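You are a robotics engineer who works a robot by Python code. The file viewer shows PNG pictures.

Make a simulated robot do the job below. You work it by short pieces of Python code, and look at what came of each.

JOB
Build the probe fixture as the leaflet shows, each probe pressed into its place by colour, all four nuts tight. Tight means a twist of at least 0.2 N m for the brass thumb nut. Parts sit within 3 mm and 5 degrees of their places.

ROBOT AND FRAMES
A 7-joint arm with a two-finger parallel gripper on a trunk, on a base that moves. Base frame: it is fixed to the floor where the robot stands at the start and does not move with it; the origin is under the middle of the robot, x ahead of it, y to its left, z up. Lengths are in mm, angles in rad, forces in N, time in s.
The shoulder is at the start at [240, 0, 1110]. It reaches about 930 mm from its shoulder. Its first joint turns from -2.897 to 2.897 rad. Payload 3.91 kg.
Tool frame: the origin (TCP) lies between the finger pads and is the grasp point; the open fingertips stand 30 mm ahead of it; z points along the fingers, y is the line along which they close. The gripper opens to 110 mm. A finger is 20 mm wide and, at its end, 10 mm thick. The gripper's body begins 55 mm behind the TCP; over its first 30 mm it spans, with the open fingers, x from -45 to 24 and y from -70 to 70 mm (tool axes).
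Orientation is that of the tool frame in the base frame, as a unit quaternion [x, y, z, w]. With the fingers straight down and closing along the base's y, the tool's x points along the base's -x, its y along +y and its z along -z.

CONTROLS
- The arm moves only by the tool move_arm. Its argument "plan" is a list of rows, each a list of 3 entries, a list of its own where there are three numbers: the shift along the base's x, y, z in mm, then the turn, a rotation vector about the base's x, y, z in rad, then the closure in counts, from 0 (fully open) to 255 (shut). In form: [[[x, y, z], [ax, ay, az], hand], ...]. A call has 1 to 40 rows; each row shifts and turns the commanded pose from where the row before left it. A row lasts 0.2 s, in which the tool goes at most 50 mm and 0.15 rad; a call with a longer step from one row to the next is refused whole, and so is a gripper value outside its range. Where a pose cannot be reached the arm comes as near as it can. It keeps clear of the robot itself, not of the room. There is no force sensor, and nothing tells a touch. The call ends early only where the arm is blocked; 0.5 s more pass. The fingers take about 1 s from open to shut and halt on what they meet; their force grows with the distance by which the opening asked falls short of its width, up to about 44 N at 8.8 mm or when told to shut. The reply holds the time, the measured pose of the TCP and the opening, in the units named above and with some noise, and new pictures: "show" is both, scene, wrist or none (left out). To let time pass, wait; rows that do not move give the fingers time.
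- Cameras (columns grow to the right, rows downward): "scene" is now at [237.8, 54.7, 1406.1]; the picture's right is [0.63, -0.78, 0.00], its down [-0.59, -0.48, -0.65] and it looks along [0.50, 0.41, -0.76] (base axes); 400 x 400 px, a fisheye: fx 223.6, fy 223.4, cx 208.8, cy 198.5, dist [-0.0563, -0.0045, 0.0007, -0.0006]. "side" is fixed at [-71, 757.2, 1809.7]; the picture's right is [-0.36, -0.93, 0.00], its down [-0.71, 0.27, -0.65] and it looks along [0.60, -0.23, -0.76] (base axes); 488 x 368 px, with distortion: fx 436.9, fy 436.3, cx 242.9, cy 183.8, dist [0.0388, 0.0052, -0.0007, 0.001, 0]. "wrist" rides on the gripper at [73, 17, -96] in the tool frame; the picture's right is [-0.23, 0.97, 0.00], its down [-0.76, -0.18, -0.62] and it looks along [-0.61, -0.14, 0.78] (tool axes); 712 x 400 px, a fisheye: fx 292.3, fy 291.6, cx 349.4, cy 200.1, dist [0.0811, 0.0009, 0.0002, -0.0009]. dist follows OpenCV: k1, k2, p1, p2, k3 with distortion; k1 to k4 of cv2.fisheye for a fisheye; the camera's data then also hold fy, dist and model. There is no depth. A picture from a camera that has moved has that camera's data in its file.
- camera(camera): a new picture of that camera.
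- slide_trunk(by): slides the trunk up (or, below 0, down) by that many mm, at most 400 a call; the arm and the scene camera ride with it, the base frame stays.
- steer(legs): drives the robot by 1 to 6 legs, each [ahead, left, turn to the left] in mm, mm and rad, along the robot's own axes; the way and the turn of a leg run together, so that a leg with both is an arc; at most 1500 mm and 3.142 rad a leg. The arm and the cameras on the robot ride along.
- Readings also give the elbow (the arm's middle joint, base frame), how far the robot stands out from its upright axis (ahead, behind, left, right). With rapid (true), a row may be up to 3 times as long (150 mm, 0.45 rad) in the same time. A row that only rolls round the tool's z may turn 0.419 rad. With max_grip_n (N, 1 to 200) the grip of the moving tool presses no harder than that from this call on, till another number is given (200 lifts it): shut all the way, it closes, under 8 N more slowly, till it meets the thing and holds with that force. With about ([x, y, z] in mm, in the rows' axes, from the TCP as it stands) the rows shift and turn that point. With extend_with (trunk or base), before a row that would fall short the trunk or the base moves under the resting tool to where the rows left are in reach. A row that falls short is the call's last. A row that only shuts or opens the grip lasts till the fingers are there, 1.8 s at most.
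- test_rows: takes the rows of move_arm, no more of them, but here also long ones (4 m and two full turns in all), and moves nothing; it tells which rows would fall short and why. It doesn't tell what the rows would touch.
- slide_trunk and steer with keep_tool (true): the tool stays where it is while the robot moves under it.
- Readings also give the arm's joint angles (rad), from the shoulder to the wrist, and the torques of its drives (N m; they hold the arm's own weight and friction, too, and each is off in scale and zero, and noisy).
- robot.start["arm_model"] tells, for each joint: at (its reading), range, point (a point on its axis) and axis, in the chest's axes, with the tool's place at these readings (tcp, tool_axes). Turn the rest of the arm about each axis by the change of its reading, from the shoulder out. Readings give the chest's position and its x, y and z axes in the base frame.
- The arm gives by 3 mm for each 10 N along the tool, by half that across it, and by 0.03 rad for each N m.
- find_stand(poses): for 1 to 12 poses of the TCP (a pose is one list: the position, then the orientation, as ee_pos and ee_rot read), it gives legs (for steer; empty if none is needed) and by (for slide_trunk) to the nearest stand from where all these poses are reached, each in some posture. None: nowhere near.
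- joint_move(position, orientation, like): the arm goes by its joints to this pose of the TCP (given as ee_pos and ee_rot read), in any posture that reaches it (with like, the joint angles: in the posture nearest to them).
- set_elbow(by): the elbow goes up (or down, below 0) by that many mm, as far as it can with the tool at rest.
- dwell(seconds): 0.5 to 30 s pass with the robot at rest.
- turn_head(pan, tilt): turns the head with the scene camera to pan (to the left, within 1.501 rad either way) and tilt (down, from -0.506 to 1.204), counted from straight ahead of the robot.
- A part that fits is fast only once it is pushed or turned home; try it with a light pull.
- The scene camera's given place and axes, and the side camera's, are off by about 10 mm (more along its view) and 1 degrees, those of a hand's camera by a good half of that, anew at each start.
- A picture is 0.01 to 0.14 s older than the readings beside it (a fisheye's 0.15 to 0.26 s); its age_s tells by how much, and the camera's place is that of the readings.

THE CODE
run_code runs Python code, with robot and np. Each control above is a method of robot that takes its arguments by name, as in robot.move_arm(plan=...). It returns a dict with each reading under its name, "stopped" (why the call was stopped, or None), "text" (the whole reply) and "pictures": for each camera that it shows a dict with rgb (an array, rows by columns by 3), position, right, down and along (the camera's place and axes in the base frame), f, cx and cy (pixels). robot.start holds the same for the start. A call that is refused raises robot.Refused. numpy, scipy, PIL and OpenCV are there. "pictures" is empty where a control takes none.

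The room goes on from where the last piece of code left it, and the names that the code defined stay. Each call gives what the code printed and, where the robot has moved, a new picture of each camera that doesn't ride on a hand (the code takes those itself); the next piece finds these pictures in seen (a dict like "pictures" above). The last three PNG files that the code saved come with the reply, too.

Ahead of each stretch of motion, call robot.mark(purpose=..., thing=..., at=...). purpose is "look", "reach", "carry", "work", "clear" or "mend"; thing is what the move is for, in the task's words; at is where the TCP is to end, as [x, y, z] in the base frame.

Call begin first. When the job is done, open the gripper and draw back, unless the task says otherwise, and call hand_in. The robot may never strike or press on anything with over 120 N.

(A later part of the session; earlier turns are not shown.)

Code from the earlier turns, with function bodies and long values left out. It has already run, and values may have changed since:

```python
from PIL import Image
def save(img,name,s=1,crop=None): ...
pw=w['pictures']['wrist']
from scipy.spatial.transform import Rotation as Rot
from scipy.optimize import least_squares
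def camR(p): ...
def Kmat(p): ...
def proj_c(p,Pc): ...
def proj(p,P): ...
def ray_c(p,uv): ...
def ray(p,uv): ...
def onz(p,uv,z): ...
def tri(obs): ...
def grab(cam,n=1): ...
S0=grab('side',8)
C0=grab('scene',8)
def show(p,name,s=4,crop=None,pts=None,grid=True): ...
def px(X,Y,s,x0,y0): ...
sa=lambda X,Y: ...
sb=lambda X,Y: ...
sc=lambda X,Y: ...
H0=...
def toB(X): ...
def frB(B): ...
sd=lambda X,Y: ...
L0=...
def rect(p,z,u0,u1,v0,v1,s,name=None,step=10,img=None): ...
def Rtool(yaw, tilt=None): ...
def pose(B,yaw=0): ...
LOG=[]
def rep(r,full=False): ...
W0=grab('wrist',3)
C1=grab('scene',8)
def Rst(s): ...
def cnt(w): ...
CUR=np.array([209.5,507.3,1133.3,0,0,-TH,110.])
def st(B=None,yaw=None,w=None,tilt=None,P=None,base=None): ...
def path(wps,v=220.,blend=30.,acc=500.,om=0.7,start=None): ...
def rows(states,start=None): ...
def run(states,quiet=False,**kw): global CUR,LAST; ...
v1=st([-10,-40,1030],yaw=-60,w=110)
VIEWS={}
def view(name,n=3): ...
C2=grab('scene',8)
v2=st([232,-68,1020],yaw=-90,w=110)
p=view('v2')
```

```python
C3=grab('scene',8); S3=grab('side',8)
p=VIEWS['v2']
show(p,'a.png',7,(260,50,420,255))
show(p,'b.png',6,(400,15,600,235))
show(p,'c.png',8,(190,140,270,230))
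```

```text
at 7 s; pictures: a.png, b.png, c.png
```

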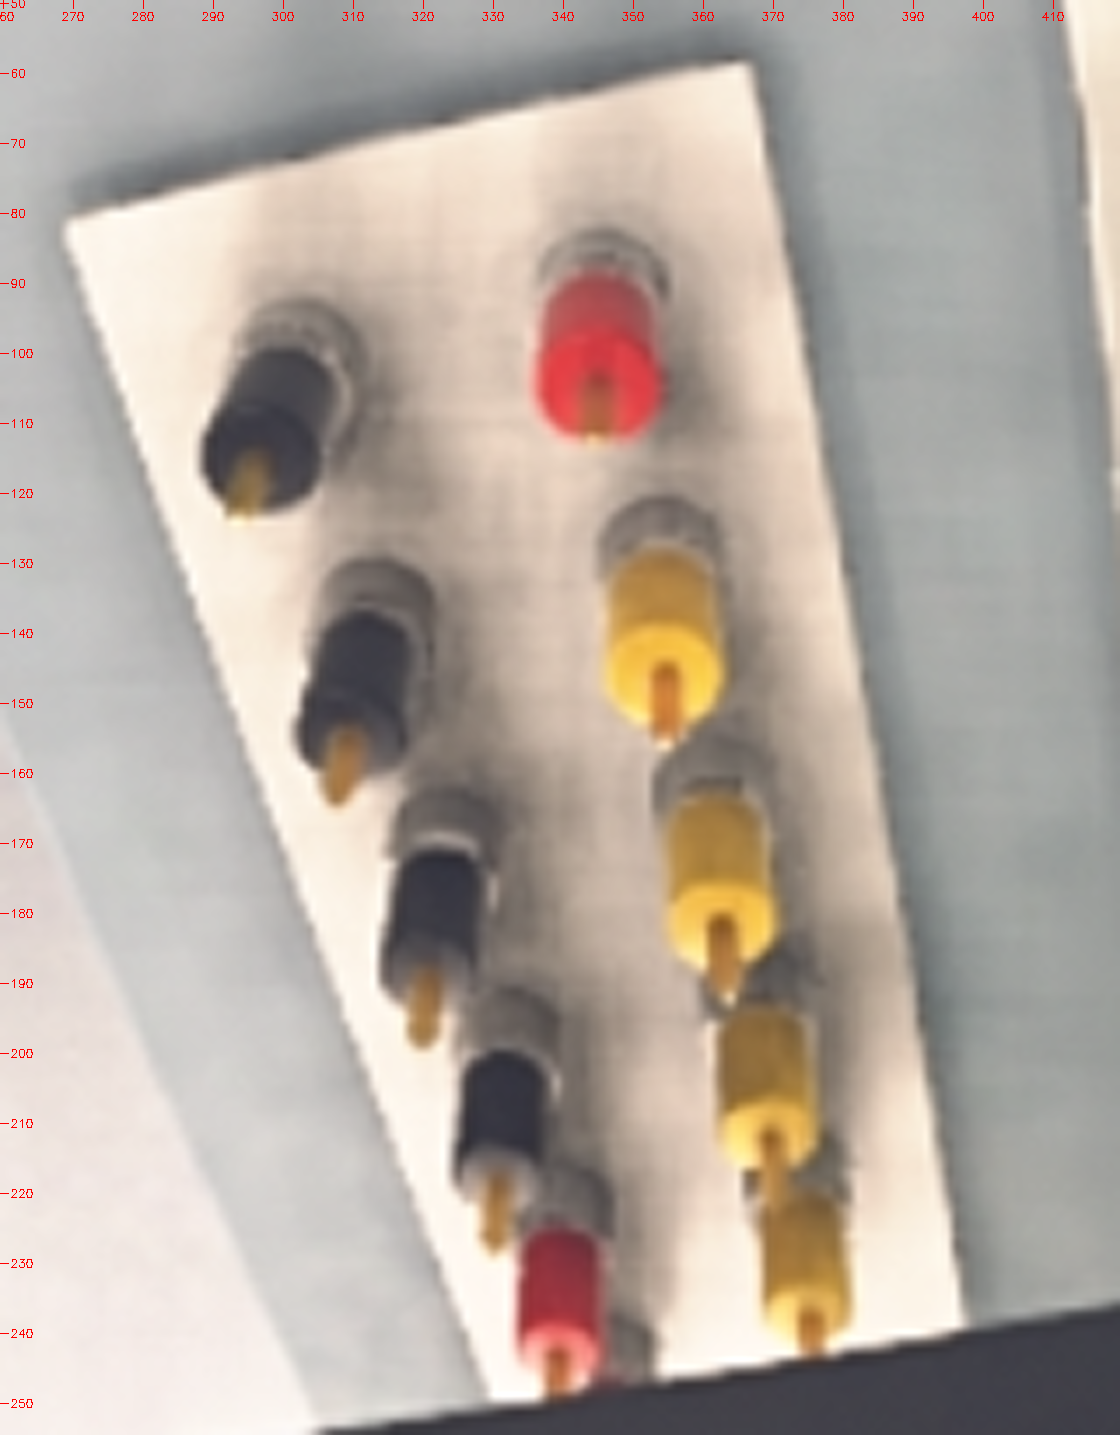

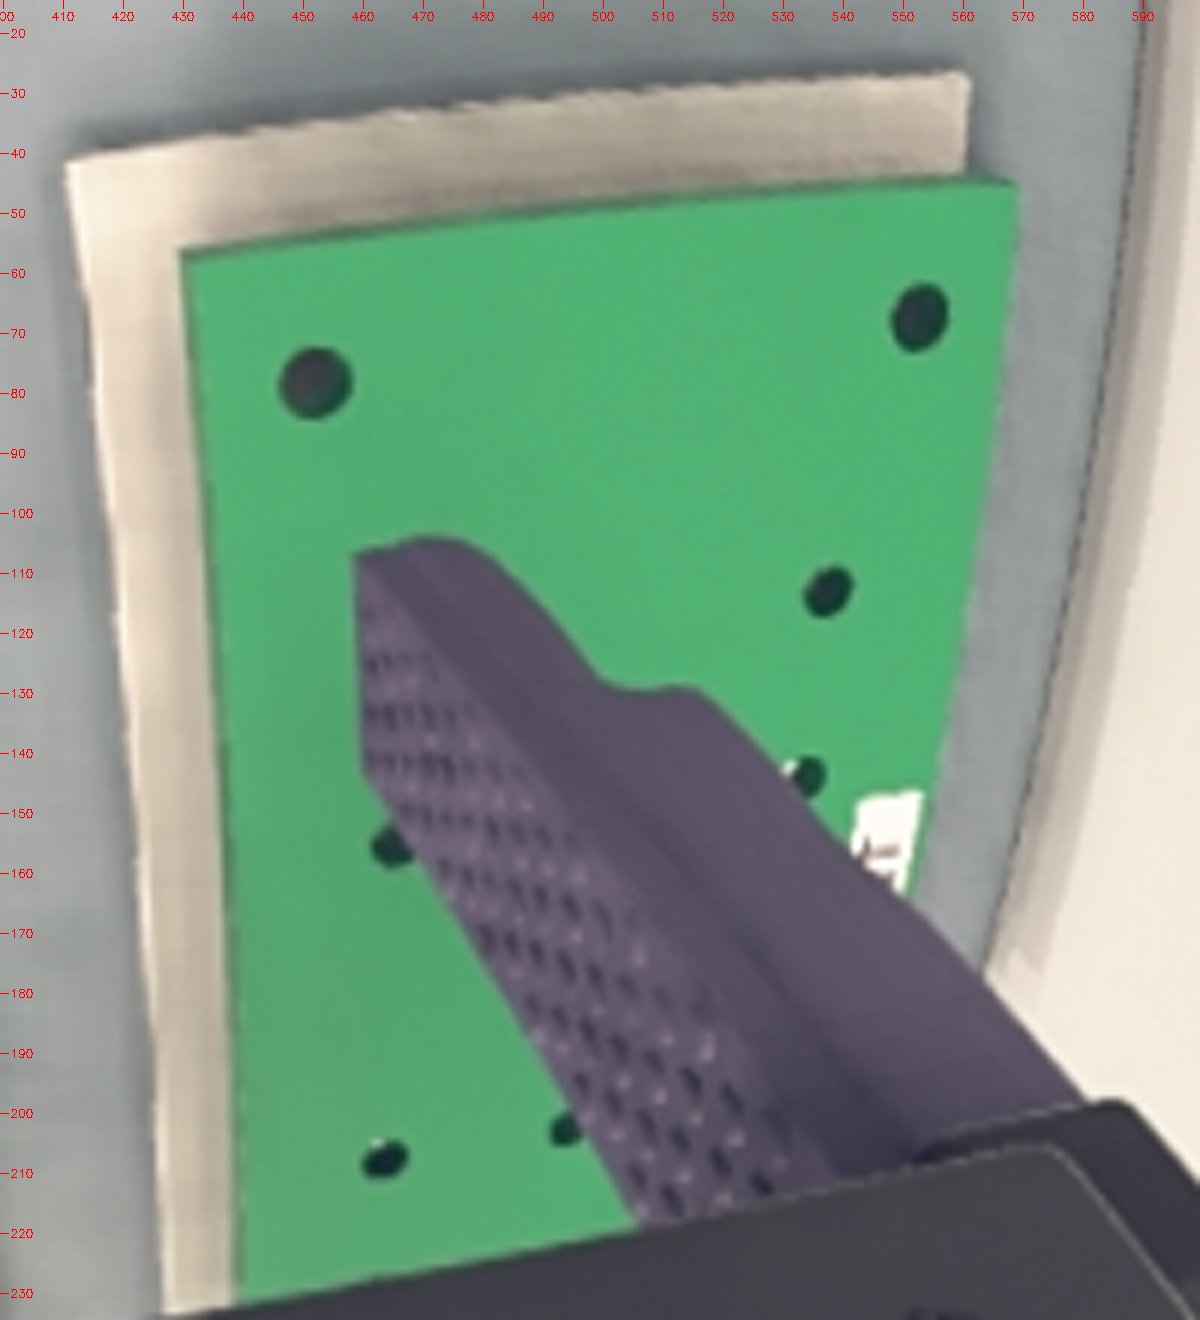

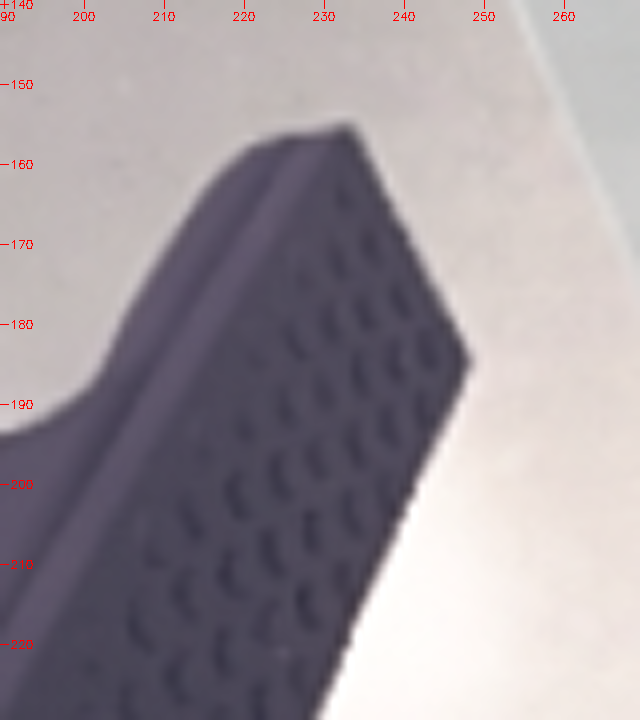

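```python
from scipy.ndimage import map_coordinates, gaussian_filter1d
a_,e_=np.radians(13.19),np.radians(38.6)
al=np.array([-np.sin(e_)*np.cos(a_),-np.sin(e_)*np.sin(a_),np.cos(e_)]); rt=np.array([-np.sin(a_),np.cos(a_),0])
MROT=np.array([rt,np.cross(al,rt),al]); MPOS=np.array([73.2,17.2,-95.])
def ortho(M):
    u,s,vt=np.linalg.svd(M); return u@vt
def toolpose(p):
    R=ortho(camR(p)).T@MROT; return R,p['position']-R@MPOS
def corr(p,d):
    """camera with a mount correction d (3 shift in cam axes, 3 rotvec in cam axes)"""
    q=dict(p); R=ortho(camR(p)); q['position']=p['position']+R.T@d[:3]
    R2=Rot.from_rotvec(d[3:6]).as_matrix().T@R; q['right'],q['down'],q['along']=R2; return q
def toolcam(p,d):
    q=dict(p); q['position']=MPOS.copy(); q['right'],q['down'],q['along']=MROT; return corr(q,d)
def samp(ch,uv): return map_coordinates(ch,[uv[...,1],uv[...,0]],order=1,mode='nearest')
def circfit(p,ch,C,r,sign,dr=3.,ang=None,it=3,fixr=False,tol=.35,nrm=None):
    """fit a horizontal circle's edge; sign +1: brighter outside"""
    C=np.array(C,float); ch=ch.astype(np.float32)
    an=np.radians(np.arange(0,360,5) if ang is None else ang)
    for k in range(it):
        rs=np.arange(r-dr,r+dr+1e-6,0.05)
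        P=C+np.stack([np.outer(np.cos(an),rs),np.outer(np.sin(an),rs),np.zeros((len(an),len(rs)))],-1)
        uv=proj(p,P.reshape(-1,3)).reshape(len(an),len(rs),2)
        ok=(uv[...,0].min(1)>0)&(uv[...,1].min(1)>0)&(uv[...,0].max(1)<ch.shape[1]-1)&(uv[...,1].max(1)<ch.shape[0]-1)
        g=gaussian_filter1d(samp(ch,uv),8,axis=1,order=1,mode='nearest')*20
        g=np.abs(g) if sign==0 else g*sign
        j=g.argmax(1); gm=g.max(1); ok&=(j>2)&(j<len(rs)-3)&(gm>0.35*np.percentile(gm,75))
        if ok.sum()<8: return None
        xy=np.c_[np.cos(an),np.sin(an)][ok]*rs[j[ok]][:,None]
        f=lambda x:np.linalg.norm(xy-x[:2],axis=1)-(r if fixr else x[2])
        s=least_squares(f,[0,0,r],loss='cauchy',f_scale=0.15); C[:2]+=s.x[:2]
        if not fixr: r=s.x[2]
        res=f(s.x); dr=max(dr*0.6,1.2)
    inl=np.abs(res)<tol
    return dict(C=C,r=r,n=int(inl.sum()),rms=float(np.sqrt(np.mean(res[inl]**2))) if inl.any() else 9,uv=proj(p,C)[0])
GRID={'R1':(-2,1),'Y1':(-1,1),'K1':(1,1),'Y2':(2,1),'K2':(-1,0),'R2':(0,0),'Y3':(1,0),'K3':(-2,-1),'Y4':(0,-1),'R3':(1,-1),'K4':(2,-1)}
OBS=[]  # (kind, picture, landmark, uv, sigma)
p=VIEWS['v1']
for k,(i,j) in GRID.items():
    f=circfit(p,p['rgb'][...,2],frB([-13.7+30.1*i+.4*j,-12.5+32.2*j-.5*i,908])[0],12,1)
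    print(k,toB(f['C'])[0].round(2),round(f['r'],2),f['n'],round(f['rms'],3)); OBS.append(('w',p,k,f['uv'],.15))
for k,(a,b) in H0.items():
    if k in('pY','pR','bcFR'): continue
    OBS.append(('s',S0,k,sa(*a),.4)); OBS.append(('c',C0,k,sb(*b),.5))
for k,(a,b) in L0.items():
    k2=k+'L' if k.startswith('mat') else k
    OBS.append(('s',S0,k2,sc(*a),.5)); OBS.append(('c',C0,k2,sd(*b),.7))
p=VIEWS['v2']; wa=lambda X,Y:px(X,Y,7,260,50); wb=lambda X,Y:px(X,Y,6,400,15); wc=lambda X,Y:px(X,Y,8,190,140)
c9=lambda X,Y:px(X,Y,9,290,175)
for k,w_,s_,c_ in [('bFL',wb(315,383),(673,407),(263,374)),('bBL',wb(919,318),(543,322),(261,186)),('b5',wb(828,592),(607,297),(353,231)),('b6',wb(385,1159),None,(576,425)),
  ('trayFL',wa(62,222),(866,615),(166,772)),('trayBL',wa(752,61),(736,524),(182,548)),('bmatFL',wb(64,162),(668,495),(166,457)),('bmatBL',wb(970,72),(470,362),(172,166))]:
    k='b3' if k=='b6' else k
    OBS.append(('w',p,k,w_,.4))
    if s_: OBS.append(('s',S0,k,sa(*s_),.5))
    OBS.append(('c',C1,k,c9(*c_),.6))
for k,c_ in [('bBR',(692,300)),('bFR',(721,486)),('b1',(622,301)),('b2',(640,442)),('b4',(569,356))]: OBS.append(('c',C1,k,c9(*c_),.5))
w5=lambda X,Y:px(X,Y,5,270,0)
OBS+= [('w',VIEWS['v1'],'sBLtop',w5(1318,72),.7),('w',VIEWS['v1'],'sFRtop',w5(121,1168),.7)]
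w2=lambda X,Y:px(X,Y,2,0,0)
OBS+= [('w',W0,'n4',w2(842,383),.6),('w',W0,'n3',w2(892,343),.6),('w',W0,'matFRL',w2(783,360),.7),('w',W0,'matFLL',w2(1033,226),.7),('w',W0,'leafBL',w2(1270,217),.8),
 ('w',pw,'n1',w2(1198,247),.6),('w',pw,'n2',w2(1154,279),.6),('w',pw,'matFLL',w2(1209,205),.7),('w',pw,'leafBL',w2(1383,205),1.)]
FING=[(1,1,110.2,wb(353,553)),(-1,1,110.2,wb(363,772)),(1,-1,110.2,wc(353,121)),(-1,-1,110.2,wc(473,360))]
def bundle(OBS,verbose=True):
    names=sorted({o[2] for o in OBS}); X0=[]
    for n in names:
        ob=[(o[1],o[3]) for o in OBS if o[2]==n]
        X0.append(tri(ob)[0])
    idx={n:i for i,n in enumerate(names)}
    groups={}
    for o in OBS: groups.setdefault(id(o[1]),[]).append(o)
    wids=[g for g in groups if groups[g][0][0]=='w']
    nv=len(wids); n0=18+4+6*nv
    def f(x):
        X=x[n0:].reshape(-1,3); D={'w':x[:6],'s':x[6:12],'c':x[12:18]}; r=[]
        for g,ob in groups.items():
            q=corr(ob[0][1],D[ob[0][0]])
            if g in wids: i=22+6*wids.index(g); q=corr(q,x[i:i+6])
            r.append(((proj(q,X[[idx[o[2]] for o in ob]])-np.array([o[3] for o in ob]))/np.array([o[4] for o in ob])[:,None]).ravel())
        tc=toolcam(VIEWS['v1'],x[:6])
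        r.append(((proj(tc,[[sx*(10+x[21])+x[18],sy*w/2+x[19],30+x[20]] for sx,sy,w,_ in FING])-np.array([a[3] for a in FING]))/.4).ravel())
        r.append(x[:6]/[6,6,6,.01,.01,.01]); r.append(x[6:12]/[10,10,15,.017,.017,.017]); r.append(x[12:18]/[10,10,15,.017,.017,.017])
        r.append(x[18:22]/[.4,.4,1,.7]); r.append(x[22:n0]/np.tile([.15,.15,.15,.0004,.0004,.0004],nv))
        zs=X[[idx[k] for k in GRID],2]; r.append((zs-zs.mean())/.05)
        return np.concatenate(r)
    s=least_squares(f,np.r_[np.zeros(n0),np.ravel(X0)],loss='soft_l1',x_scale='jac',max_nfev=60)
    x=s.x; cov=np.linalg.inv(s.jac.T@s.jac); sdv=np.sqrt(np.diag(cov))
    LM={n:x[n0+3*i:n0+3*i+3] for n,i in idx.items()}
    if verbose:
        print('cost',s.cost,len(s.fun)); print('w',x[:3],np.degrees(x[3:6]),'sd',sdv[:3],np.degrees(sdv[3:6])); print('s',x[6:9],np.degrees(x[9:12])); print('c',x[12:15],np.degrees(x[15:18])); print('fing',x[18:22])
    return x[:6],x[6:12],x[12:18],LM,{n:sdv[n0+3*i:n0+3*i+3] for n,i in idx.items()},x
DW,DS,DC,LM,SD,xx=bundle(OBS)
for n in LM: print(n,toB(LM[n])[0].round(1),SD[n].round(1))
for o in OBS:
    e=proj(corr(o[1],{'w':DW,'s':DS,'c':DC}[o[0]]),LM[o[2]])[0]-o[3]
    if np.linalg.norm(e)>2.5*o[4]: print('res',o[0],o[2],e.round(1))
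tc=toolcam(VIEWS['v1'],DW); print(tc['position'])
print(proj(tc,[[sx*10,sy*w/2,30] for sx,sy,w,_ in FING])-np.array([a[3] for a in FING]))
```

```text
R1 [-73.67  20.88 908.  ] 11.96 72 0.083
Y1 [-43.53  20.41 908.  ] 11.97 69 0.126
K1 [ 16.85  18.94 908.  ] 11.88 70 0.148
Y2 [ 46.74  18.5  908.  ] 11.96 70 0.138
K2 [-43.99 -11.99 908.  ] 11.95 72 0.098
R2 [-13.83 -12.57 908.  ] 11.96 72 0.112
Y3 [ 16.21 -13.   908.  ] 12.0 68 0.133
K3 [-74.78 -43.7  908.  ] 11.93 57 0.077
Y4 [-14.43 -44.75 908.  ] 11.94 71 0.141
R3 [ 15.81 -45.37 908.  ] 11.91 69 0.147
K4 [ 45.84 -46.02 908.  ] 11.81 70 0.122
cost 13.889441527515338 313
w [1.873 5.309 6.784] [-0.286  0.08  -0.055] sd [0.775 1.031 0.894] [0.299 0.218 0.109]
s [-7.121 -5.032 -0.595] [-0.659  0.439  0.385]
c [ 2.003  1.861 11.329] [-0.464 -0.974  0.801]
fing [ 0.104 -0.039 -0.034 -0.432]
K1 [ 25.3  23.8 906.4] [0.8 0.7 1.6]
K2 [-35.6  -7.4 906.4] [0.6 0.6 1.6]
K3 [-66.3 -39.1 906.4] [0.6 0.6 1.6]
K4 [ 54.4 -41.2 906.4] [0.6 0.8 1.6]
R1 [-65.3  25.4 906.4] [0.7 0.7 1.6]
R2 [ -5.4  -7.9 906.4] [0.6 0.6 1.6]
R3 [ 24.3 -40.6 906.4] [0.6 0.7 1.6]
Y1 [-35.2  25.  906.4] [0.7 0.7 1.6]
Y2 [ 55.3  23.4 906.4] [0.8 0.8 1.6]
Y3 [ 24.7  -8.2 906.4] [0.7 0.7 1.6]
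Y4 [ -6.  -40.1 906.4] [0.6 0.6 1.6]
b1 [396.9  80.1 904.9] [3.4 1.9 3.5]
b2 [394.9  15.2 905.9] [3.1 2.  3.5]
b3 [364.9  15.6 905.8] [1.7 1.7 2.5]
b4 [366.2  48.  905.2] [3.3 1.9 3.5]
b5 [278.7  83.4 902.6] [3.9 1.4 4.9]
bBL [240.6  94.2 902.7] [2.9 0.8 3.7]
bBR [433.7  88.2 906.2] [3.6 2.2 3.6]
bFL [238.    8.9 904.5] [1.4 0.9 3.3]
bFR [431.5   3.5 906.9] [3.4 2.3 3.9]
bmatBL [213.4 117.2 879. ] [2.3 1.  3.2]
bmatFL [211.2 -13.8 879.3] [0.9 0.8 2.8]
leafBL [-608.2  -34.1  878.1] [2.2 3.1 3.9]
leafBR [-184.8  -32.4  879.7] [2.3 1.6 3.8]
matBLL [-409.1  -54.5  879.4] [2.4 2.  4.3]
matBRL [-208.2  -60.   882. ] [2.1 1.5 3.5]
matFLL [-409.3 -134.7  878.4] [1.8 1.8 3.2]
matFR [462.3 -17.4 878.2] [3.6 2.6 4.2]
matFRL [-208.3 -138.   877.1] [1.9 1.2 3.3]
n1 [-385.2 -116.6  893.2] [1.7 1.7 2.8]
n2 [-343.7 -110.7  893.2] [1.7 1.6 2.8]
n3 [-283.5 -119.1  894.8] [1.9 1.2 3.2]
n4 [-238.1 -107.5  893.9] [1.9 1.2 3.2]
s1 [-372.3  -89.5  903.5] [2.2 1.7 4. ]
s2 [-333.4  -74.5  904.6] [2.2 1.6 3.8]
s3 [-291.5  -82.7  904.9] [2.1 1.6 3.6]
s4 [-233.1  -77.5  904.4] [2.  1.5 3.4]
sBLtop [-103.6   36.6  961.7] [1.1 1.  2.1]
sBRtop [ 94.3  32.2 961.1] [2.  1.3 2.6]
sFLtop [-104.5  -48.   961.6] [1.6 1.2 2.5]
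sFRtop [ 93.4 -52.  960.6] [0.9 1.2 1.8]
trayBL [217.1 -48.8 881. ] [0.7 0.8 2.6]
trayBR [432.2 -54.1 882.6] [3.3 2.4 4. ]
trayFL [ 215.1 -128.9  881.1] [0.7 0.8 2.1]
[ 64.612  17.111 -93.011]
[[ 0.248 -0.665]
 [-0.218  0.83 ]
 [-0.32  -0.602]
 [ 0.722  0.8  ]]
at 7 s; pictures: none, as the robot has not moved
```

```python
q=corr(VIEWS['v2'],DW)
for z in (902,905):
    A=toB(onz(q,[wb(315,383),wb(919,318),wb(184,263),wb(1018,186),wb(240,1290),wb(920,800)],z)); print(A.round(1), np.linalg.norm(A[0]-A[1]), np.linalg.norm(A[2]-A[3]))
rect(q,904.5,200,420,-140,130,4,'a.png')
sS=corr(S3,DS); sC=corr(C3,DC)
show(S3,'b.png',10,(335,110,420,180))
show(C3,'c.png',12,(300,228,380,278))
```

```text
[[238.9   9.6 902. ]
 [240.8  94.6 902. ]
 [221.4  -5.1 902. ]
 [224.2 109.  902. ]
 [392.7  -8.6 902. ]
 [316.6 104.9 902. ]] 84.99816573154659 114.10916092016052
[[237.9   8.7 905. ]
 [239.8  92.5 905. ]
 [220.6  -5.8 905. ]
 [223.4 106.7 905. ]
 [389.5  -9.2 905. ]
 [314.5 102.7 905. ]] 83.78780043290969 112.4842579890719
at 7 s; pictures: a.png, b.png, c.png
```

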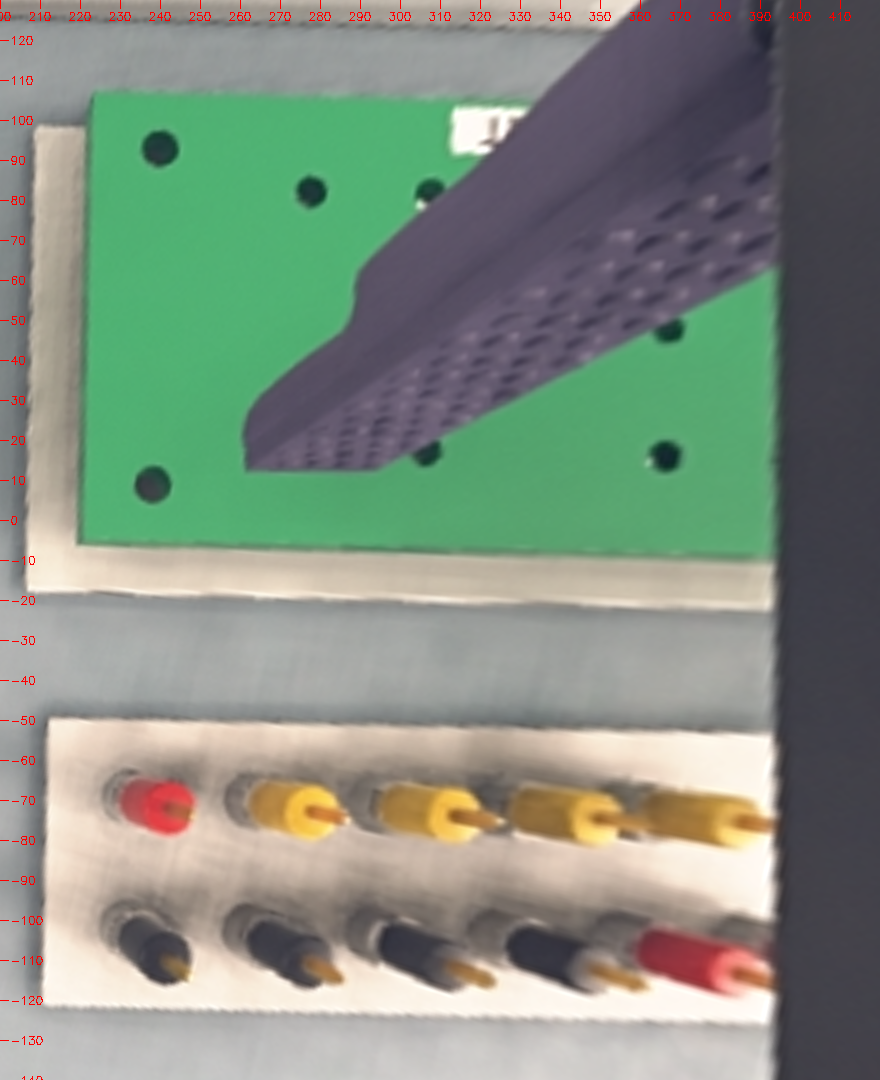

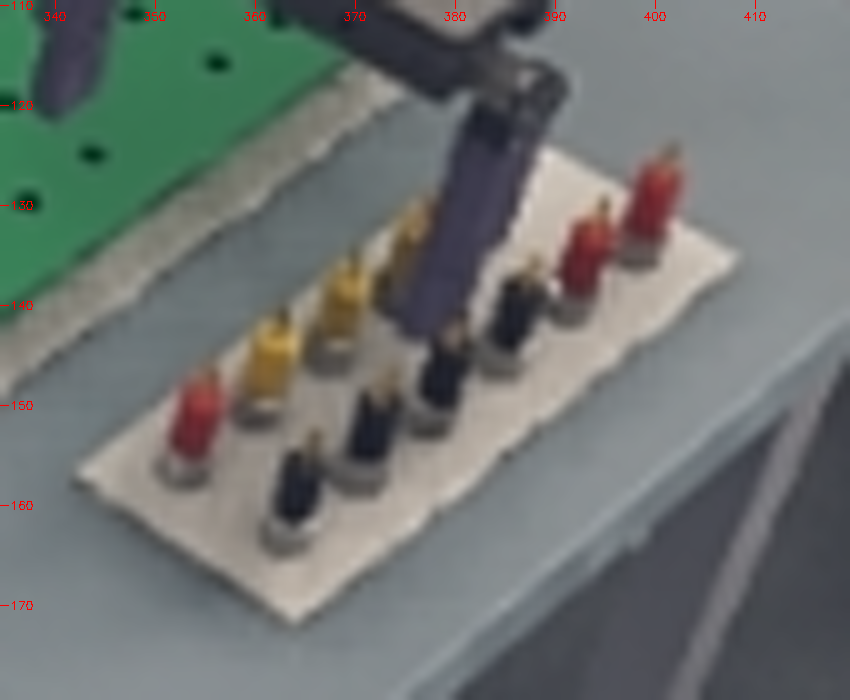

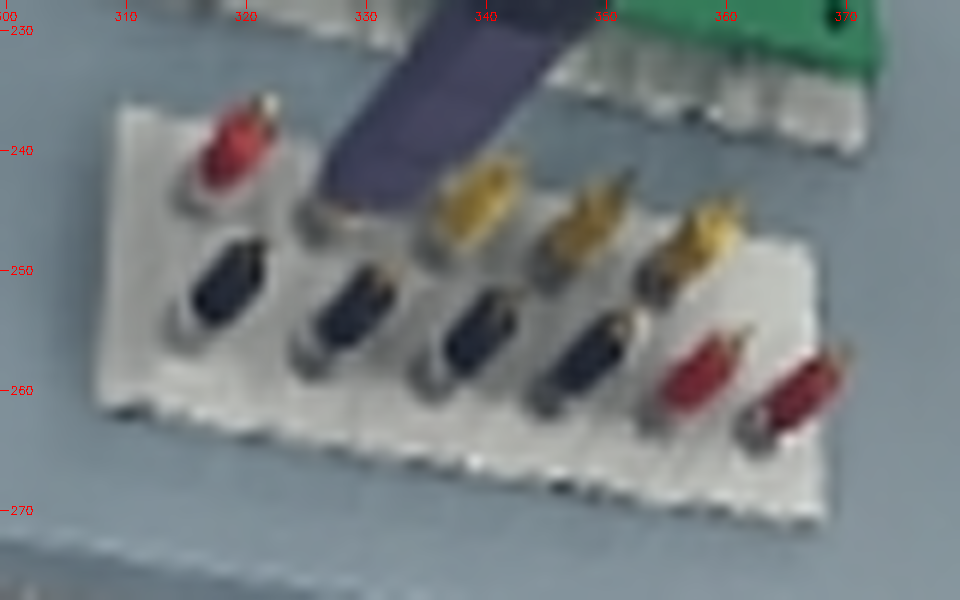

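```python
def on_vert(q,uv,xy):
    v=ray(q,uv)[0]; d=np.array(xy[:2])-q['position'][:2]; t=(d@v[:2])/(v[:2]@v[:2]); return q['position']+t*v
PR={'r1':dict(cup=(603,230),bot=(598,272),top=(598,384),tip=(596,436)),
'y1':dict(cup=(661,496),bot=(662,548),top=(665,674),tip=(666,738)),
'y2':dict(cup=(714,730),bot=(716,792),top=(722,925),tip=(727,995)),
'k1':dict(cup=(308,297),bot=(290,347),top=(259,460),tip=(237,510)),
'k2':dict(cup=(384,557),bot=(370,610),top=(350,738),tip=(338,797)),
'k4':dict(cup=(514,985),bot=(505,1050),top=(497,1182),tip=(494,1247))}
for k,d in PR.items():
    e=onz(q,wa(*d['cup']),881)[0]; h=(e-q['position'])[:2]; h/=np.linalg.norm(h); c=e[:2]+h*7.5
    print(k,toB([*c,881])[0].round(1),'body bottom',on_vert(q,wa(*d['bot']),c-h*6)[2].round(1),'top',on_vert(q,wa(*d['top']),c)[2].round(1),'tip',on_vert(q,wa(*d['tip']),c)[2].round(1))
print(toB(onz(q,[wa(535,384),wa(661,384)],911)),toB(onz(q,[wa(538,285),wa(670,285)],885)))
s10=lambda X,Y:px(X,Y,10,335,110); c12=lambda X,Y:px(X,Y,12,300,228)
for a,b,c in [((596,436),(212,365),(270,100)),((237,510),(315,432),(262,238)),((598,384),(203,390),(250,122))]:
    X,e=tri([(q,wa(*a)),(sS,s10(*b)),(sC,c12(*c))]); print(toB(X),np.round(e,1))
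```

```text
r1 [239.4 -71.3 881. ] body bottom 892.5 top 911.8 tip 926.4
y1 [273.3 -71.7 881. ] body bottom 892.9 top 913.0 tip 927.2
y2 [306.9 -72.  881. ] body bottom 894.0 top 914.4 tip 928.2
k1 [ 237.3 -109.   881. ] body bottom 894.3 top 912.6 tip 925.8
k2 [ 272.3 -108.9  881. ] body bottom 893.0 top 913.1 tip 925.8
k4 [ 340.4 -109.4  881. ] body bottom 894.0 top 914.3 tip 926.5
[[238.183 -77.575 911.   ]
 [241.204 -65.057 911.   ]] [[235.619 -77.575 885.   ]
 [239.102 -63.122 885.   ]]
[[239.092 -71.183 926.217]] [0.4 0.1 0.3]
[[ 237.593 -107.189  926.684]] [0.5 0.2 0.7]
[[238.001 -70.97  916.298]] [0.2 0.4 0.3]
at 7 s; pictures: none, as the robot has not moved
```

```python
tc=toolcam(VIEWS['v1'],DW)
def onplane(c,uv,ax,val):
    v=ray(c,uv); t=(val-c['position'][ax])/v[:,ax]; return c['position']+v*t[:,None]
print(onplane(tc,[wb(*a) for a in [(353,553),(430,537),(490,560),(545,610),(600,680),(650,690),(700,690),(790,770),(920,920),(1085,1100),(1120,1100)]],0,9.6).round(1))
run(path([st([239.2,-71.3,960],w=24)],v=150))
p=view('v3'); print(CUR,toB(toolpose(p)[1]))
show(p,'a.png',2); show(p,'b.png',6,(270,60,450,240))
```

```text
[[  9.6  55.   30.2]
 [  9.6  61.5  30.9]
 [  9.6  64.1  25.1]
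 [  9.6  64.4  15.6]
 [  9.6  63.6   4.6]
 [  9.6  66.1   2.3]
 [  9.6  69.2   1.4]
 [  9.6  69.7  -9.4]
 [  9.6  69.  -25.3]
 [  9.6  69.3 -40.3]
 [  9.6  71.  -40.8]]
t 8.4 stopped None pos [629.1, 142.1, 959.2] B [239.5 -71.3 959.2] yaw -89.75 zdir [-0.002  0.001 -1.   ] w 24.9
   q [1.114, 1.639, -1.457, 2.19, -1.447, 1.623, -0.881] tau [0.82, 14.14, 8.72, -1.18, 0.02, 0.01, -0.02] elbow [427.6, -159.9, 1139.2] chest [139.8, 148.1, 1112.2]
[628.965 142.323 960.      0.      0.     -1.571  24.   ] [[238.135 -71.809 959.839]]
at 8 s; pictures: scene, side, a.png, b.png
```

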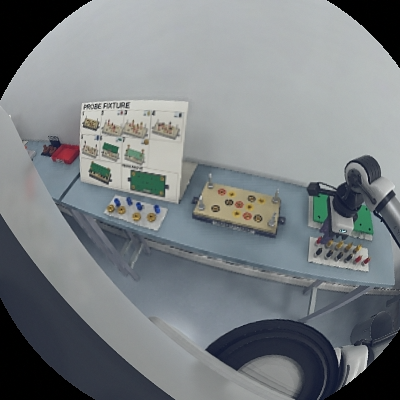

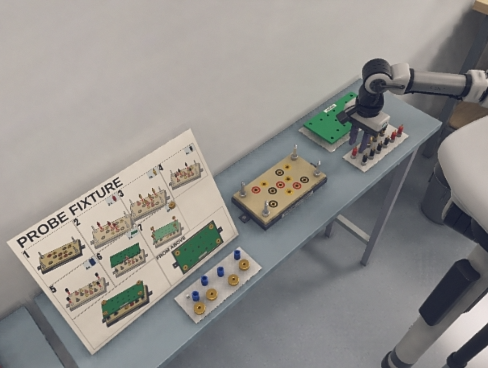

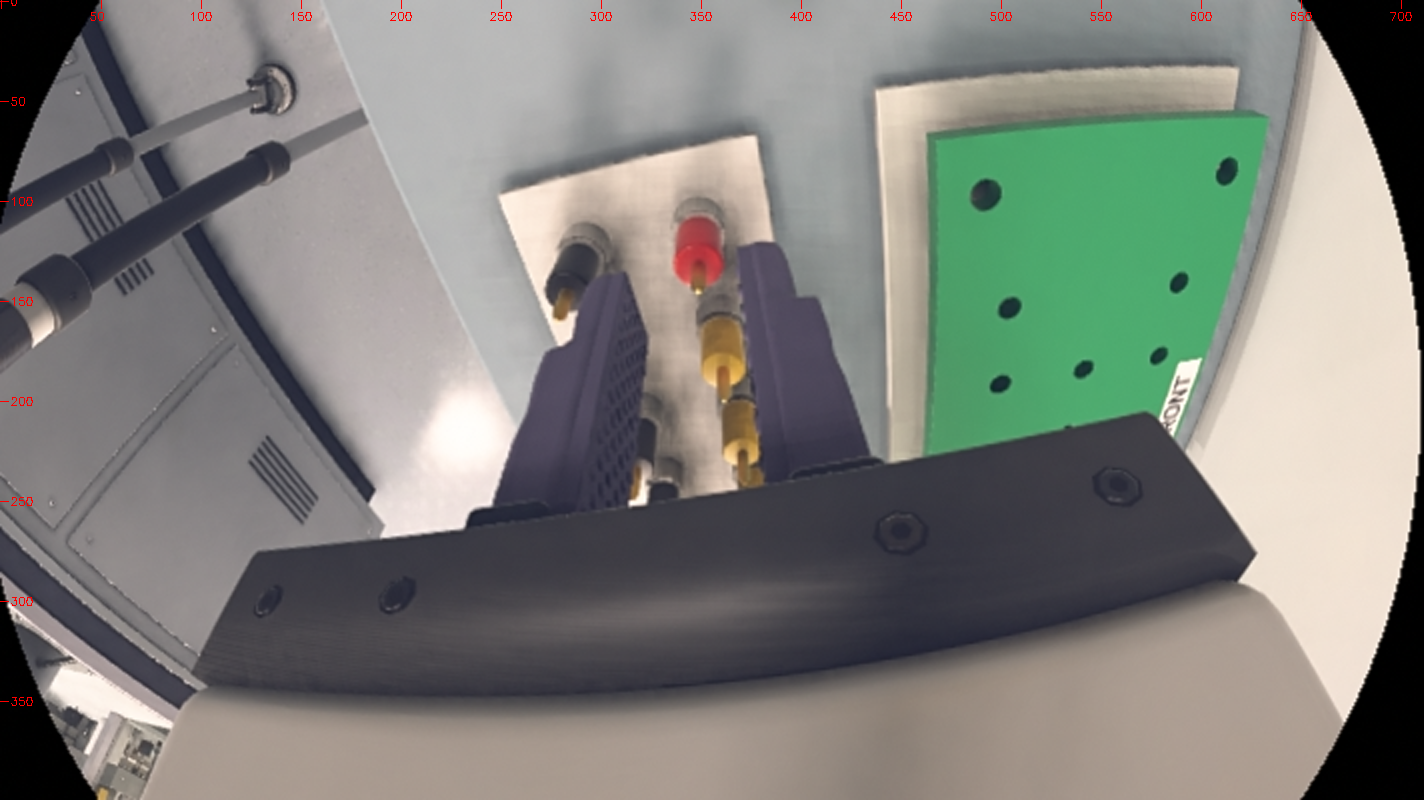

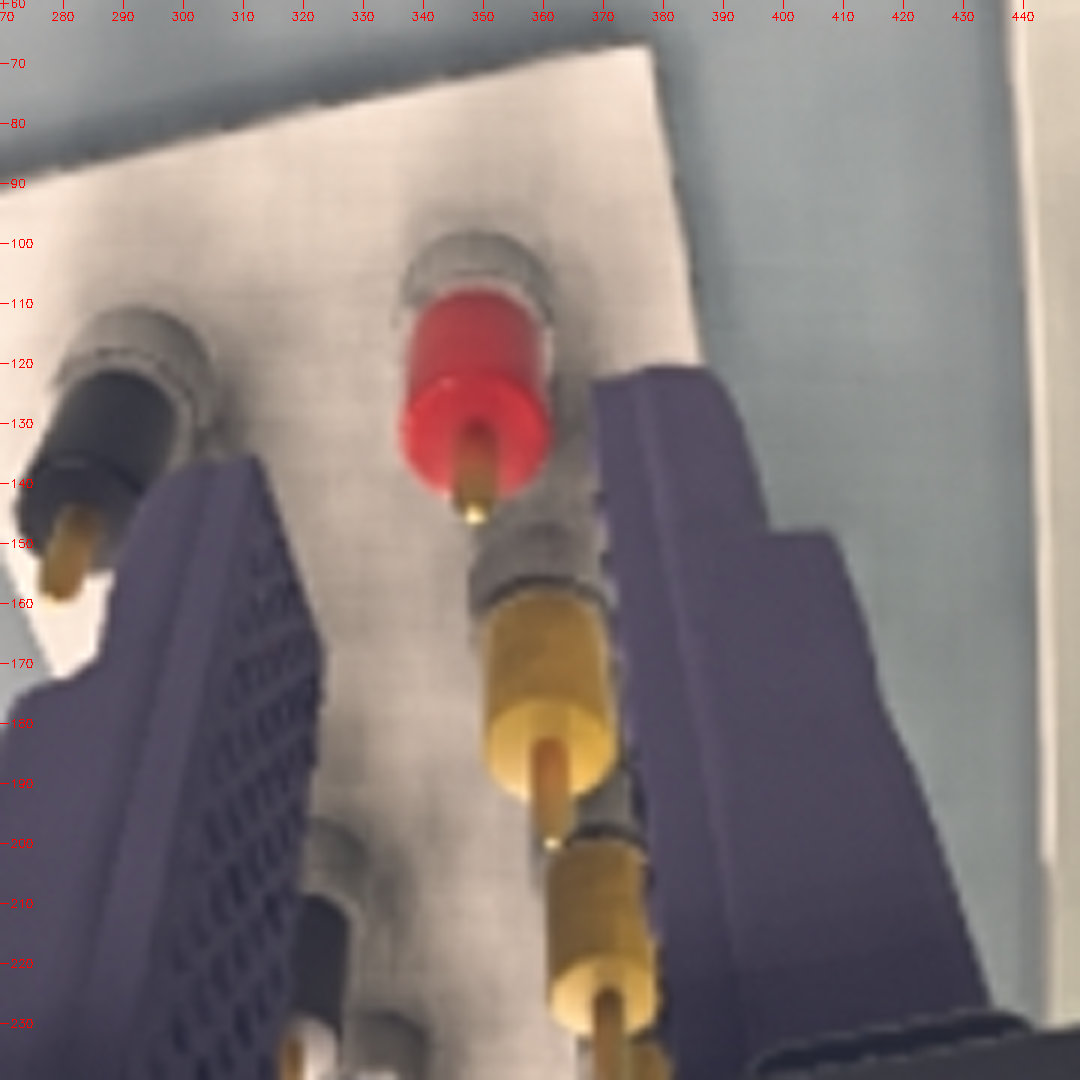

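```python
p=VIEWS['v3']; w6=lambda X,Y:px(X,Y,6,270,60)
FING+=[(1,1,24.4,w6(590,380)),(1,-1,24.4,w6(258,456)),(-1,-1,24.4,w6(325,660))]
OBS=[o for o in OBS if not(o[0]=='w' and o[2] in('bFL','bBL','b5','b3'))]
for nm,lst in [('v2',[('bFL',wb(315,383),4.5),('bBL',wb(919,318),4.5),('b5',wb(828,592),3.7),('b3',wb(385,1159),3.7)]),
               ('v3',[('bFL',w2(986,193),4.5),('bBL',w2(1227,170),4.5),('b5',w2(1179,282),3.7),('b7',w2(1009,307),3.7),('b8',w2(1000,383),3.7),('b9',w2(1083,369),3.7),('b10',w2(1158,355),3.7)])]:
    q=corr(VIEWS[nm],DW)
    for k,uv,r in lst:
        f=circfit(q,q['rgb'][...,1],onz(q,uv,904)[0],r,1,dr=1.8); print(nm,k,toB(f['C'])[0].round(2),round(f['r'],2),f['n'],round(f['rms'],2))
        OBS.append(('w',VIEWS[nm],k,f['uv'],.2))
for k,s_,c_ in [('b7',(706,360),(366,375)),('b8',(745,332),(437,392)),('b9',(695,301),(432,319)),('b10',(646,271),(425,246))]:
    OBS+=[('s',S0,k,sa(*s_),.4),('c',C1,k,c9(*c_),.6)]
OBS+=[('w',p,'trayBL',w6(651,46),.4),('w',p,'trayFL',w2(499,194),.6),('w',p,'bmatFL',w2(875,90),.6),('w',p,'bmatBL',w2(1238,67),.6),
 ('w',p,'r1tip',w6(474,513),.4),('w',VIEWS['v2'],'r1tip',wa(596,436),.4),('s',S3,'r1tip',s10(212,365),.6),('c',C3,'r1tip',c12(270,100),.6),
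 ('w',p,'y1tip',w6(552,843),.4),('w',VIEWS['v2'],'y1tip',wa(666,738),.4)]
DW,DS,DC,LM,SD,xx=bundle(OBS)
for n in LM:
    if n[0] in 'bry' or n.startswith('tray') or n=='R2': print(n,toB(LM[n])[0].round(1),SD[n].round(1))
tc=toolcam(VIEWS['v1'],DW); print(tc['position'])
print(proj(tc,[[sx*10,sy*w/2,30] for sx,sy,w,_ in FING])-np.array([a[3] for a in FING]))

def cyl_contour(cam,C,ax,r,h0,h1,parts,n=14):
    """outline of a cylinder about C+ax*h; returns 3D points and 3D points a bit outside"""
    ax=np.array(ax,float); ax/=np.linalg.norm(ax); d=cam['position']-C; d-=ax*(d@ax); D=np.linalg.norm(d); e1=d/D; e2=np.cross(ax,e1)
    al=np.arccos(min(r/D,1)); P=[];T=[];N=[]
    for pt in parts:
        if pt[0]=='side':
            sg=pt[1]; rad=e1*np.cos(al)+sg*e2*np.sin(al)
            for h in np.linspace(h0+(h1-h0)*pt[2],h0+(h1-h0)*pt[3],n): P.append(C+ax*h+r*rad); T.append(ax); N.append(rad)
        else:  # ('arc', end 0/1, from deg, to deg)  0 deg faces the camera
            h=h1 if pt[1] else h0
            for a in np.radians(np.linspace(pt[2],pt[3],n)):
                rad=e1*np.cos(a)+e2*np.sin(a); P.append(C+ax*h+r*rad); T.append(np.cross(ax,rad)); N.append(rad)
    return np.array(P),np.array(T),np.array(N)
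def edgefit(items,x0,prior=None,rng=3.,it=4,minstr=5,draw=None):
    """items: list of (cam, fun(x)->(P,T,N))"""
    x=np.array(x0,float); x00=x.copy()
    for k in range(it):
        tg=[]
        for cam,fun in items:
            P,T,N=fun(x); uv=proj(cam,P); t=proj(cam,P+T*.1)-uv; t/=np.linalg.norm(t,axis=1)[:,None]; n=np.c_[-t[:,1],t[:,0]]
            ss=np.arange(-rng,rng+1e-6,.1); g=0
            for c in range(3):
                v=np.mean([samp(cam['rgb'][...,c].astype(np.float32),uv[:,None]+n[:,None]*ss[None,:,None]+t[:,None]*o) for o in(-.7,0,.7)],0)
                g=g+(gaussian_filter1d(v,6,axis=1,order=1,mode='nearest')*10)**2
            g=np.sqrt(g); j=g.argmax(1); ok=(j>1)&(j<len(ss)-2)&(g.max(1)>minstr)
            tg.append((uv+n*ss[j][:,None],n,ok))
        def f(x):
            r=[((proj(cam,fun(x)[0])-e)*n).sum(1)[ok] for (cam,fun),(e,n,ok) in zip(items,tg)]
            if prior is not None: r.append((x-x00)/np.array(prior)*.3)
            return np.concatenate(r)
        s=least_squares(f,x,loss='cauchy',f_scale=.4); x=s.x; rng=max(rng*.7,1.8)
    m=sum(t[2].sum() for t in tg); res=s.fun[:m]
    return x,dict(n=int((np.abs(res)<.7).sum()),of=int(sum(len(t[2]) for t in tg)),med=round(float(np.median(np.abs(res))),2),uv=[proj(c,fn(x)[0]) for c,fn in items])
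UP=np.array([0,0,1.])
BODY=[('side',1,.15,.95),('side',-1,.15,.95),('arc',0,-60,60),('arc',1,100,150),('arc',1,210,260)]
q2=corr(VIEWS['v2'],DW); q3=corr(VIEWS['v3'],DW)
for nm,B in [('r1',[239.2,-71.3]),('y1',[273.3,-71.7])]:
    c=frB([*B,0])[0]
    x,inf=edgefit([(q,(lambda x,q=q:cyl_contour(q,np.r_[x[:2],0],UP,x[2],x[3],x[4],BODY))) for q in(q2,q3)],[c[0],c[1],6.3,893,913],prior=[3,3,1,3,3])
    print(nm,toB(np.r_[x[:2],0]),x[2:],inf['n'],inf['of'],inf['med'])
    if nm=='r1': show(q3,'a.png',10,(320,90,385,160),inf['uv'][1])
```

```text
v2 bFL [238.28   9.06 904.  ] 4.59 72 0.09
v2 bBL [240.11  93.31 904.  ] 4.5 72 0.1
v2 b5 [278.07  82.44 904.  ] 3.76 72 0.11
v2 b3 [366.74  16.23 904.  ] 3.78 58 0.15
v3 bFL [236.96  11.17 904.  ] 4.63 72 0.07
v3 bBL [238.07  96.44 904.  ] 4.59 68 0.07
v3 b5 [276.47  85.72 904.  ] 3.88 72 0.09
v3 b7 [275.61  20.81 904.  ] 3.89 72 0.06
v3 b8 [306.11  20.33 904.  ] 3.83 72 0.11
v3 b9 [306.44  52.8  904.  ] 3.88 72 0.11
v3 b10 [306.93  85.33 904.  ] 3.85 72 0.11
cost 61.58266640616843 375
w [1.496 6.385 7.199] [ 0.174  0.198 -0.054] sd [0.806 0.982 0.888] [0.274 0.222 0.116]
s [-2.897 -2.342 -3.392] [-0.558  0.192  0.31 ]
c [ 3.465  2.307 11.812] [-0.402 -1.16   0.595]
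fing [ 0.051 -0.145 -0.006 -0.415]
R2 [ -6.2  -8.  906.4] [0.6 0.6 1.6]
b1 [394.8  81.  906. ] [3.3 1.9 3.3]
b10 [305.7  83.1 905.2] [4.2 1.8 3.9]
b2 [393.1  16.  907.1] [3.1 1.9 3.3]
b3 [363.2  16.8 906. ] [1.6 1.7 2.4]
b4 [364.4  48.8 906.2] [3.2 1.9 3.3]
b5 [275.   82.4 906.5] [2.1 1.  2.5]
b7 [276.   20.3 903.5] [3.1 2.  4.4]
b8 [304.8  18.9 905.1] [3.4 2.7 4.4]
b9 [305.8  51.4 904.5] [4.4 2.5 4.6]
bBL [237.6  93.3 906.4] [1.8 0.9 2.3]
bBR [431.5  89.1 907.5] [3.6 2.1 3.5]
bFL [236.5   9.6 906. ] [1.1 0.9 2.3]
bFR [429.5   4.4 908.2] [3.4 2.3 3.7]
bmatBL [211.4 118.1 880.2] [2.  1.  2.6]
bmatFL [209.6 -12.8 880.7] [1.  0.9 2.9]
r1tip [238.1 -70.4 928.9] [0.6 1.4 2.8]
trayBL [216.2 -48.1 881.6] [0.7 1.  2.7]
trayBR [430.7 -53.  883.5] [3.2 2.4 3.8]
trayFL [ 214.4 -127.8  881.1] [0.8 1.  2.2]
y1tip [268.9 -70.5 933.2] [0.7 1.7 2.7]
[ 63.628  16.493 -93.357]
[[ 0.469 -0.803]
 [ 0.034  0.837]
 [-0.418 -0.625]
 [ 0.55   1.023]
 [-1.618 -0.002]
 [ 1.98  -1.515]
 [ 2.358 -0.247]]
r1 [[237.741 -70.453   0.   ]] [  6.016 895.204 916.145] 98 140 0.39
y1 [[270.015 -70.147   0.   ]] [  6.457 897.558 916.687] 87 140 0.51
at 8 s; pictures: a.png
```

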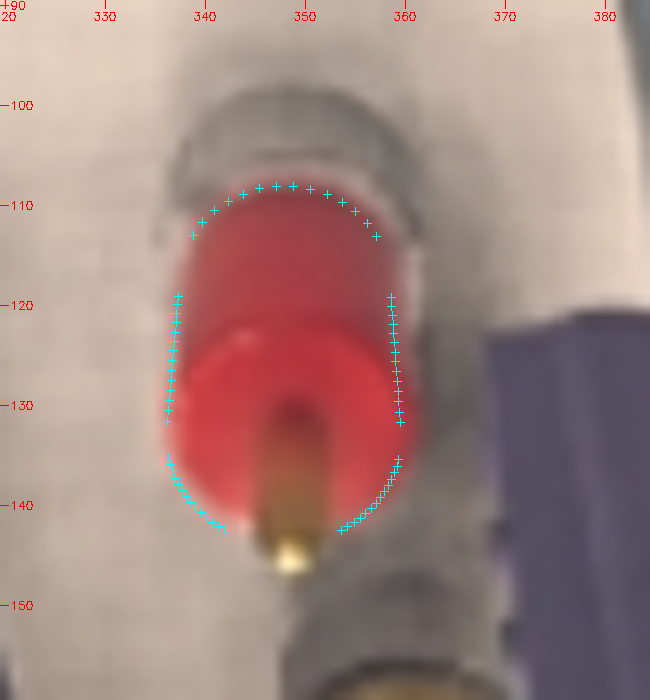

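```python
for i in range(2):
    r=robot.camera(camera='wrist'); print(r['text']); pp=r['pictures']['wrist']
    print(pp['position'],VIEWS['v3']['position'],pp['age_s'],VIEWS['v3']['age_s']); print(camR(pp)-camR(VIEWS['v3']))
p=view('v3b')
d=np.abs(p['rgb'].astype(float)-VIEWS['v3']['rgb']).mean(2); print(d.mean(),d.max())
Image.fromarray(np.clip(d*6,0,255).astype(np.uint8)).resize((1424,800)).save('a.png')
for nm in VIEWS:
    R,t=toolpose(VIEWS[nm]); c=VIEWS[nm]['cmd']; rd=VIEWS[nm]['rd']
    print(nm,'cam-cmd',(t-c[:3]).round(2),np.degrees((Rot.from_matrix(R)*Rst(c).inv()).as_rotvec()).round(2),'read-cmd',(np.array(rd['ee_pos'])-c[:3]).round(2),np.degrees((Rot.from_quat(rd['ee_rot'])*Rst(c).inv()).as_rotvec()).round(2),rd['ee_rot'],rd['chest axes'],rd['robot x, y, heading'])
```

```text
taken
[ 615.7  217.2 1054.9] [ 615.7  217.2 1054.9] 0.18 0.18
[[0. 0. 0.]
 [0. 0. 0.]
 [0. 0. 0.]]
taken
[ 615.7  217.2 1054.9] [ 615.7  217.2 1054.9] 0.18 0.18
[[0. 0. 0.]
 [0. 0. 0.]
 [0. 0. 0.]]
4.571701779026218 10.0
v1 cam-cmd [-0.14  0.46 -1.81] [-0.04  0.06  0.07] read-cmd [-0.92 -1.23 -1.3 ] [-0.11  0.04  0.05] [0.321, 0.947, -0.001, 0.0] [[1.0, 0.0001, 0.0], [-0.0001, 1.0, 0.0], [0.0, 0.0, 1.0]] [-1.9, 146.9, -0.003]
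v2 cam-cmd [-0.35 -1.37 -0.63] [ 0.26 -0.03 -0.29] read-cmd [ 0.64 -0.84 -0.1 ] [ 0.16  0.03 -0.33] [0.558, 0.83, 0.001, -0.001] [[1.0, 0.0001, 0.0], [-0.0001, 1.0, 0.0001], [0.0, -0.0001, 1.0]] [-1.9, 146.9, -0.003]
v3 cam-cmd [-0.88  0.79 -0.16] [0.04 0.02 0.23] read-cmd [ 0.13 -0.22 -0.8 ] [0.06 0.1  0.25] [0.554, 0.833, 0.0, -0.001] [[1.0, 0.0001, 0.0], [-0.0001, 1.0, 0.0], [0.0, 0.0, 1.0]] [-1.9, 146.9, -0.003]
v3b cam-cmd [-0.88  0.79 -0.16] [0.04 0.02 0.23] read-cmd [ 0.13 -0.22 -0.8 ] [0.06 0.1  0.25] [0.554, 0.833, 0.0, -0.001] [[1.0, 0.0001, 0.0], [-0.0001, 1.0, 0.0], [0.0, 0.0, 1.0]] [-1.9, 146.9, -0.003]
at 8 s; pictures: a.png
```

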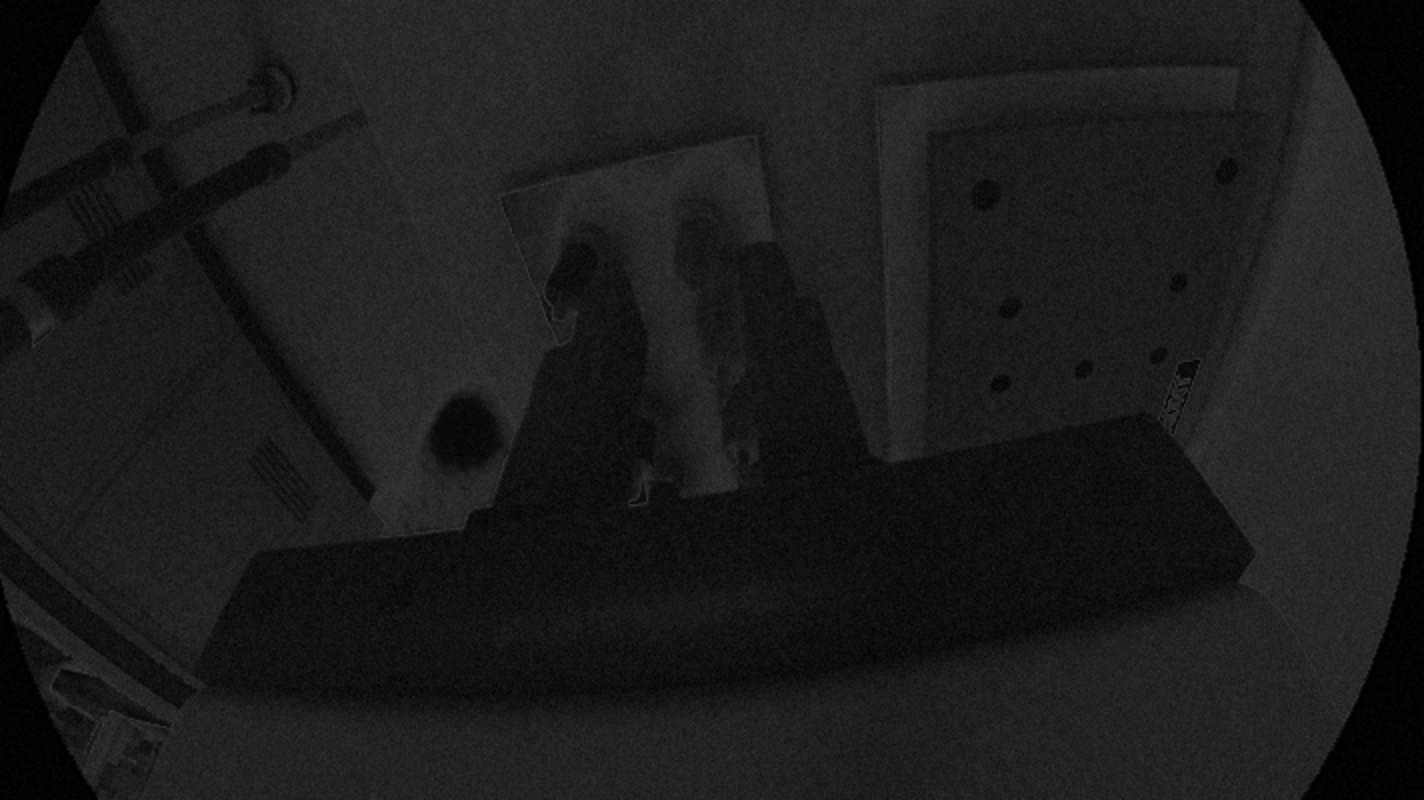

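```python
r=robot.dwell(seconds=0.5); rep(r)
p=view('v3c')
a=p['rgb'].astype(float); b=VIEWS['v3b']['rgb'].astype(float); d=np.abs(a-b*a.mean()/b.mean()).mean(2); print(d.mean(),d.max())
Image.fromarray(np.clip(d*6,0,255).astype(np.uint8)).resize((1424,800)).save('a.png')
def posecmp(nm):
    R,t=toolpose(VIEWS[nm]); c=VIEWS[nm]['cmd']; rd=VIEWS[nm]['rd']
    print(nm,'cam-cmd',(t-c[:3]).round(2),np.degrees((Rot.from_matrix(R)*Rst(c).inv()).as_rotvec()).round(2),'read-cmd',(np.array(rd['ee_pos'])-c[:3]).round(2),np.degrees((Rot.from_quat(rd['ee_rot'])*Rst(c).inv()).as_rotvec()).round(2))
posecmp('v3');posecmp('v3c')
q=corr(p,DW)
for k,uv,r in [('bFL',w2(986,193),4.5),('bBL',w2(1227,170),4.5),('b5',w2(1179,282),3.7),('b7',w2(1009,307),3.7),('b8',w2(1000,383),3.7),('b9',w2(1083,369),3.7),('b10',w2(1158,355),3.7)]:
    f=circfit(q,q['rgb'][...,1],onz(q,uv,904)[0],r,1,dr=1.8); print(k,toB(f['C'])[0].round(2),round(f['r'],2),f['n'],round(f['rms'],2),f['uv']-[o[3] for o in OBS if o[1] is VIEWS['v3'] and o[2]==k][0])
show(p,'b.png',6,(270,60,450,240))
```

```text
t 8.9 stopped None pos [627.4, 142.1, 959.0] B [238.8 -72.8 959. ] yaw -89.75 zdir [-0.002  0.001 -1.   ] w 24.9
   q [1.117, 1.639, -1.457, 2.194, -1.449, 1.621, -0.881] tau [0.08, 14.08, 8.66, -1.48, 0.09, 0.04, -0.01] elbow [428.2, -158.0, 1144.5] chest [139.8, 148.1, 1112.2]
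2.100177487407134 144.77303194418366
v3 cam-cmd [-0.88  0.79 -0.16] [0.04 0.02 0.23] read-cmd [ 0.13 -0.22 -0.8 ] [0.06 0.1  0.25]
v3c cam-cmd [-2.45 -0.9  -0.6 ] [0.06 0.1  0.12] read-cmd [-1.57 -0.22 -1.  ] [0.06 0.1  0.25]
bFL [237.33   9.67 904.  ] 4.62 72 0.06 [ 1.465 -0.742]
bBL [238.48  94.87 904.  ] 4.6 69 0.07 [ 1.123 -0.702]
b5 [276.6   83.85 904.  ] 3.84 72 0.09 [ 1.162 -0.655]
b7 [275.69  19.15 904.  ] 3.86 72 0.07 [ 1.382 -0.632]
b8 [305.73  18.57 904.  ] 3.84 72 0.09 [ 1.359 -0.69 ]
b9 [306.11  50.86 904.  ] 3.83 72 0.11 [ 1.271 -0.705]
b10 [306.62  83.22 904.  ] 3.77 72 0.12 [ 1.155 -0.73 ]
at 9 s; pictures: scene, side, a.png, b.png
```

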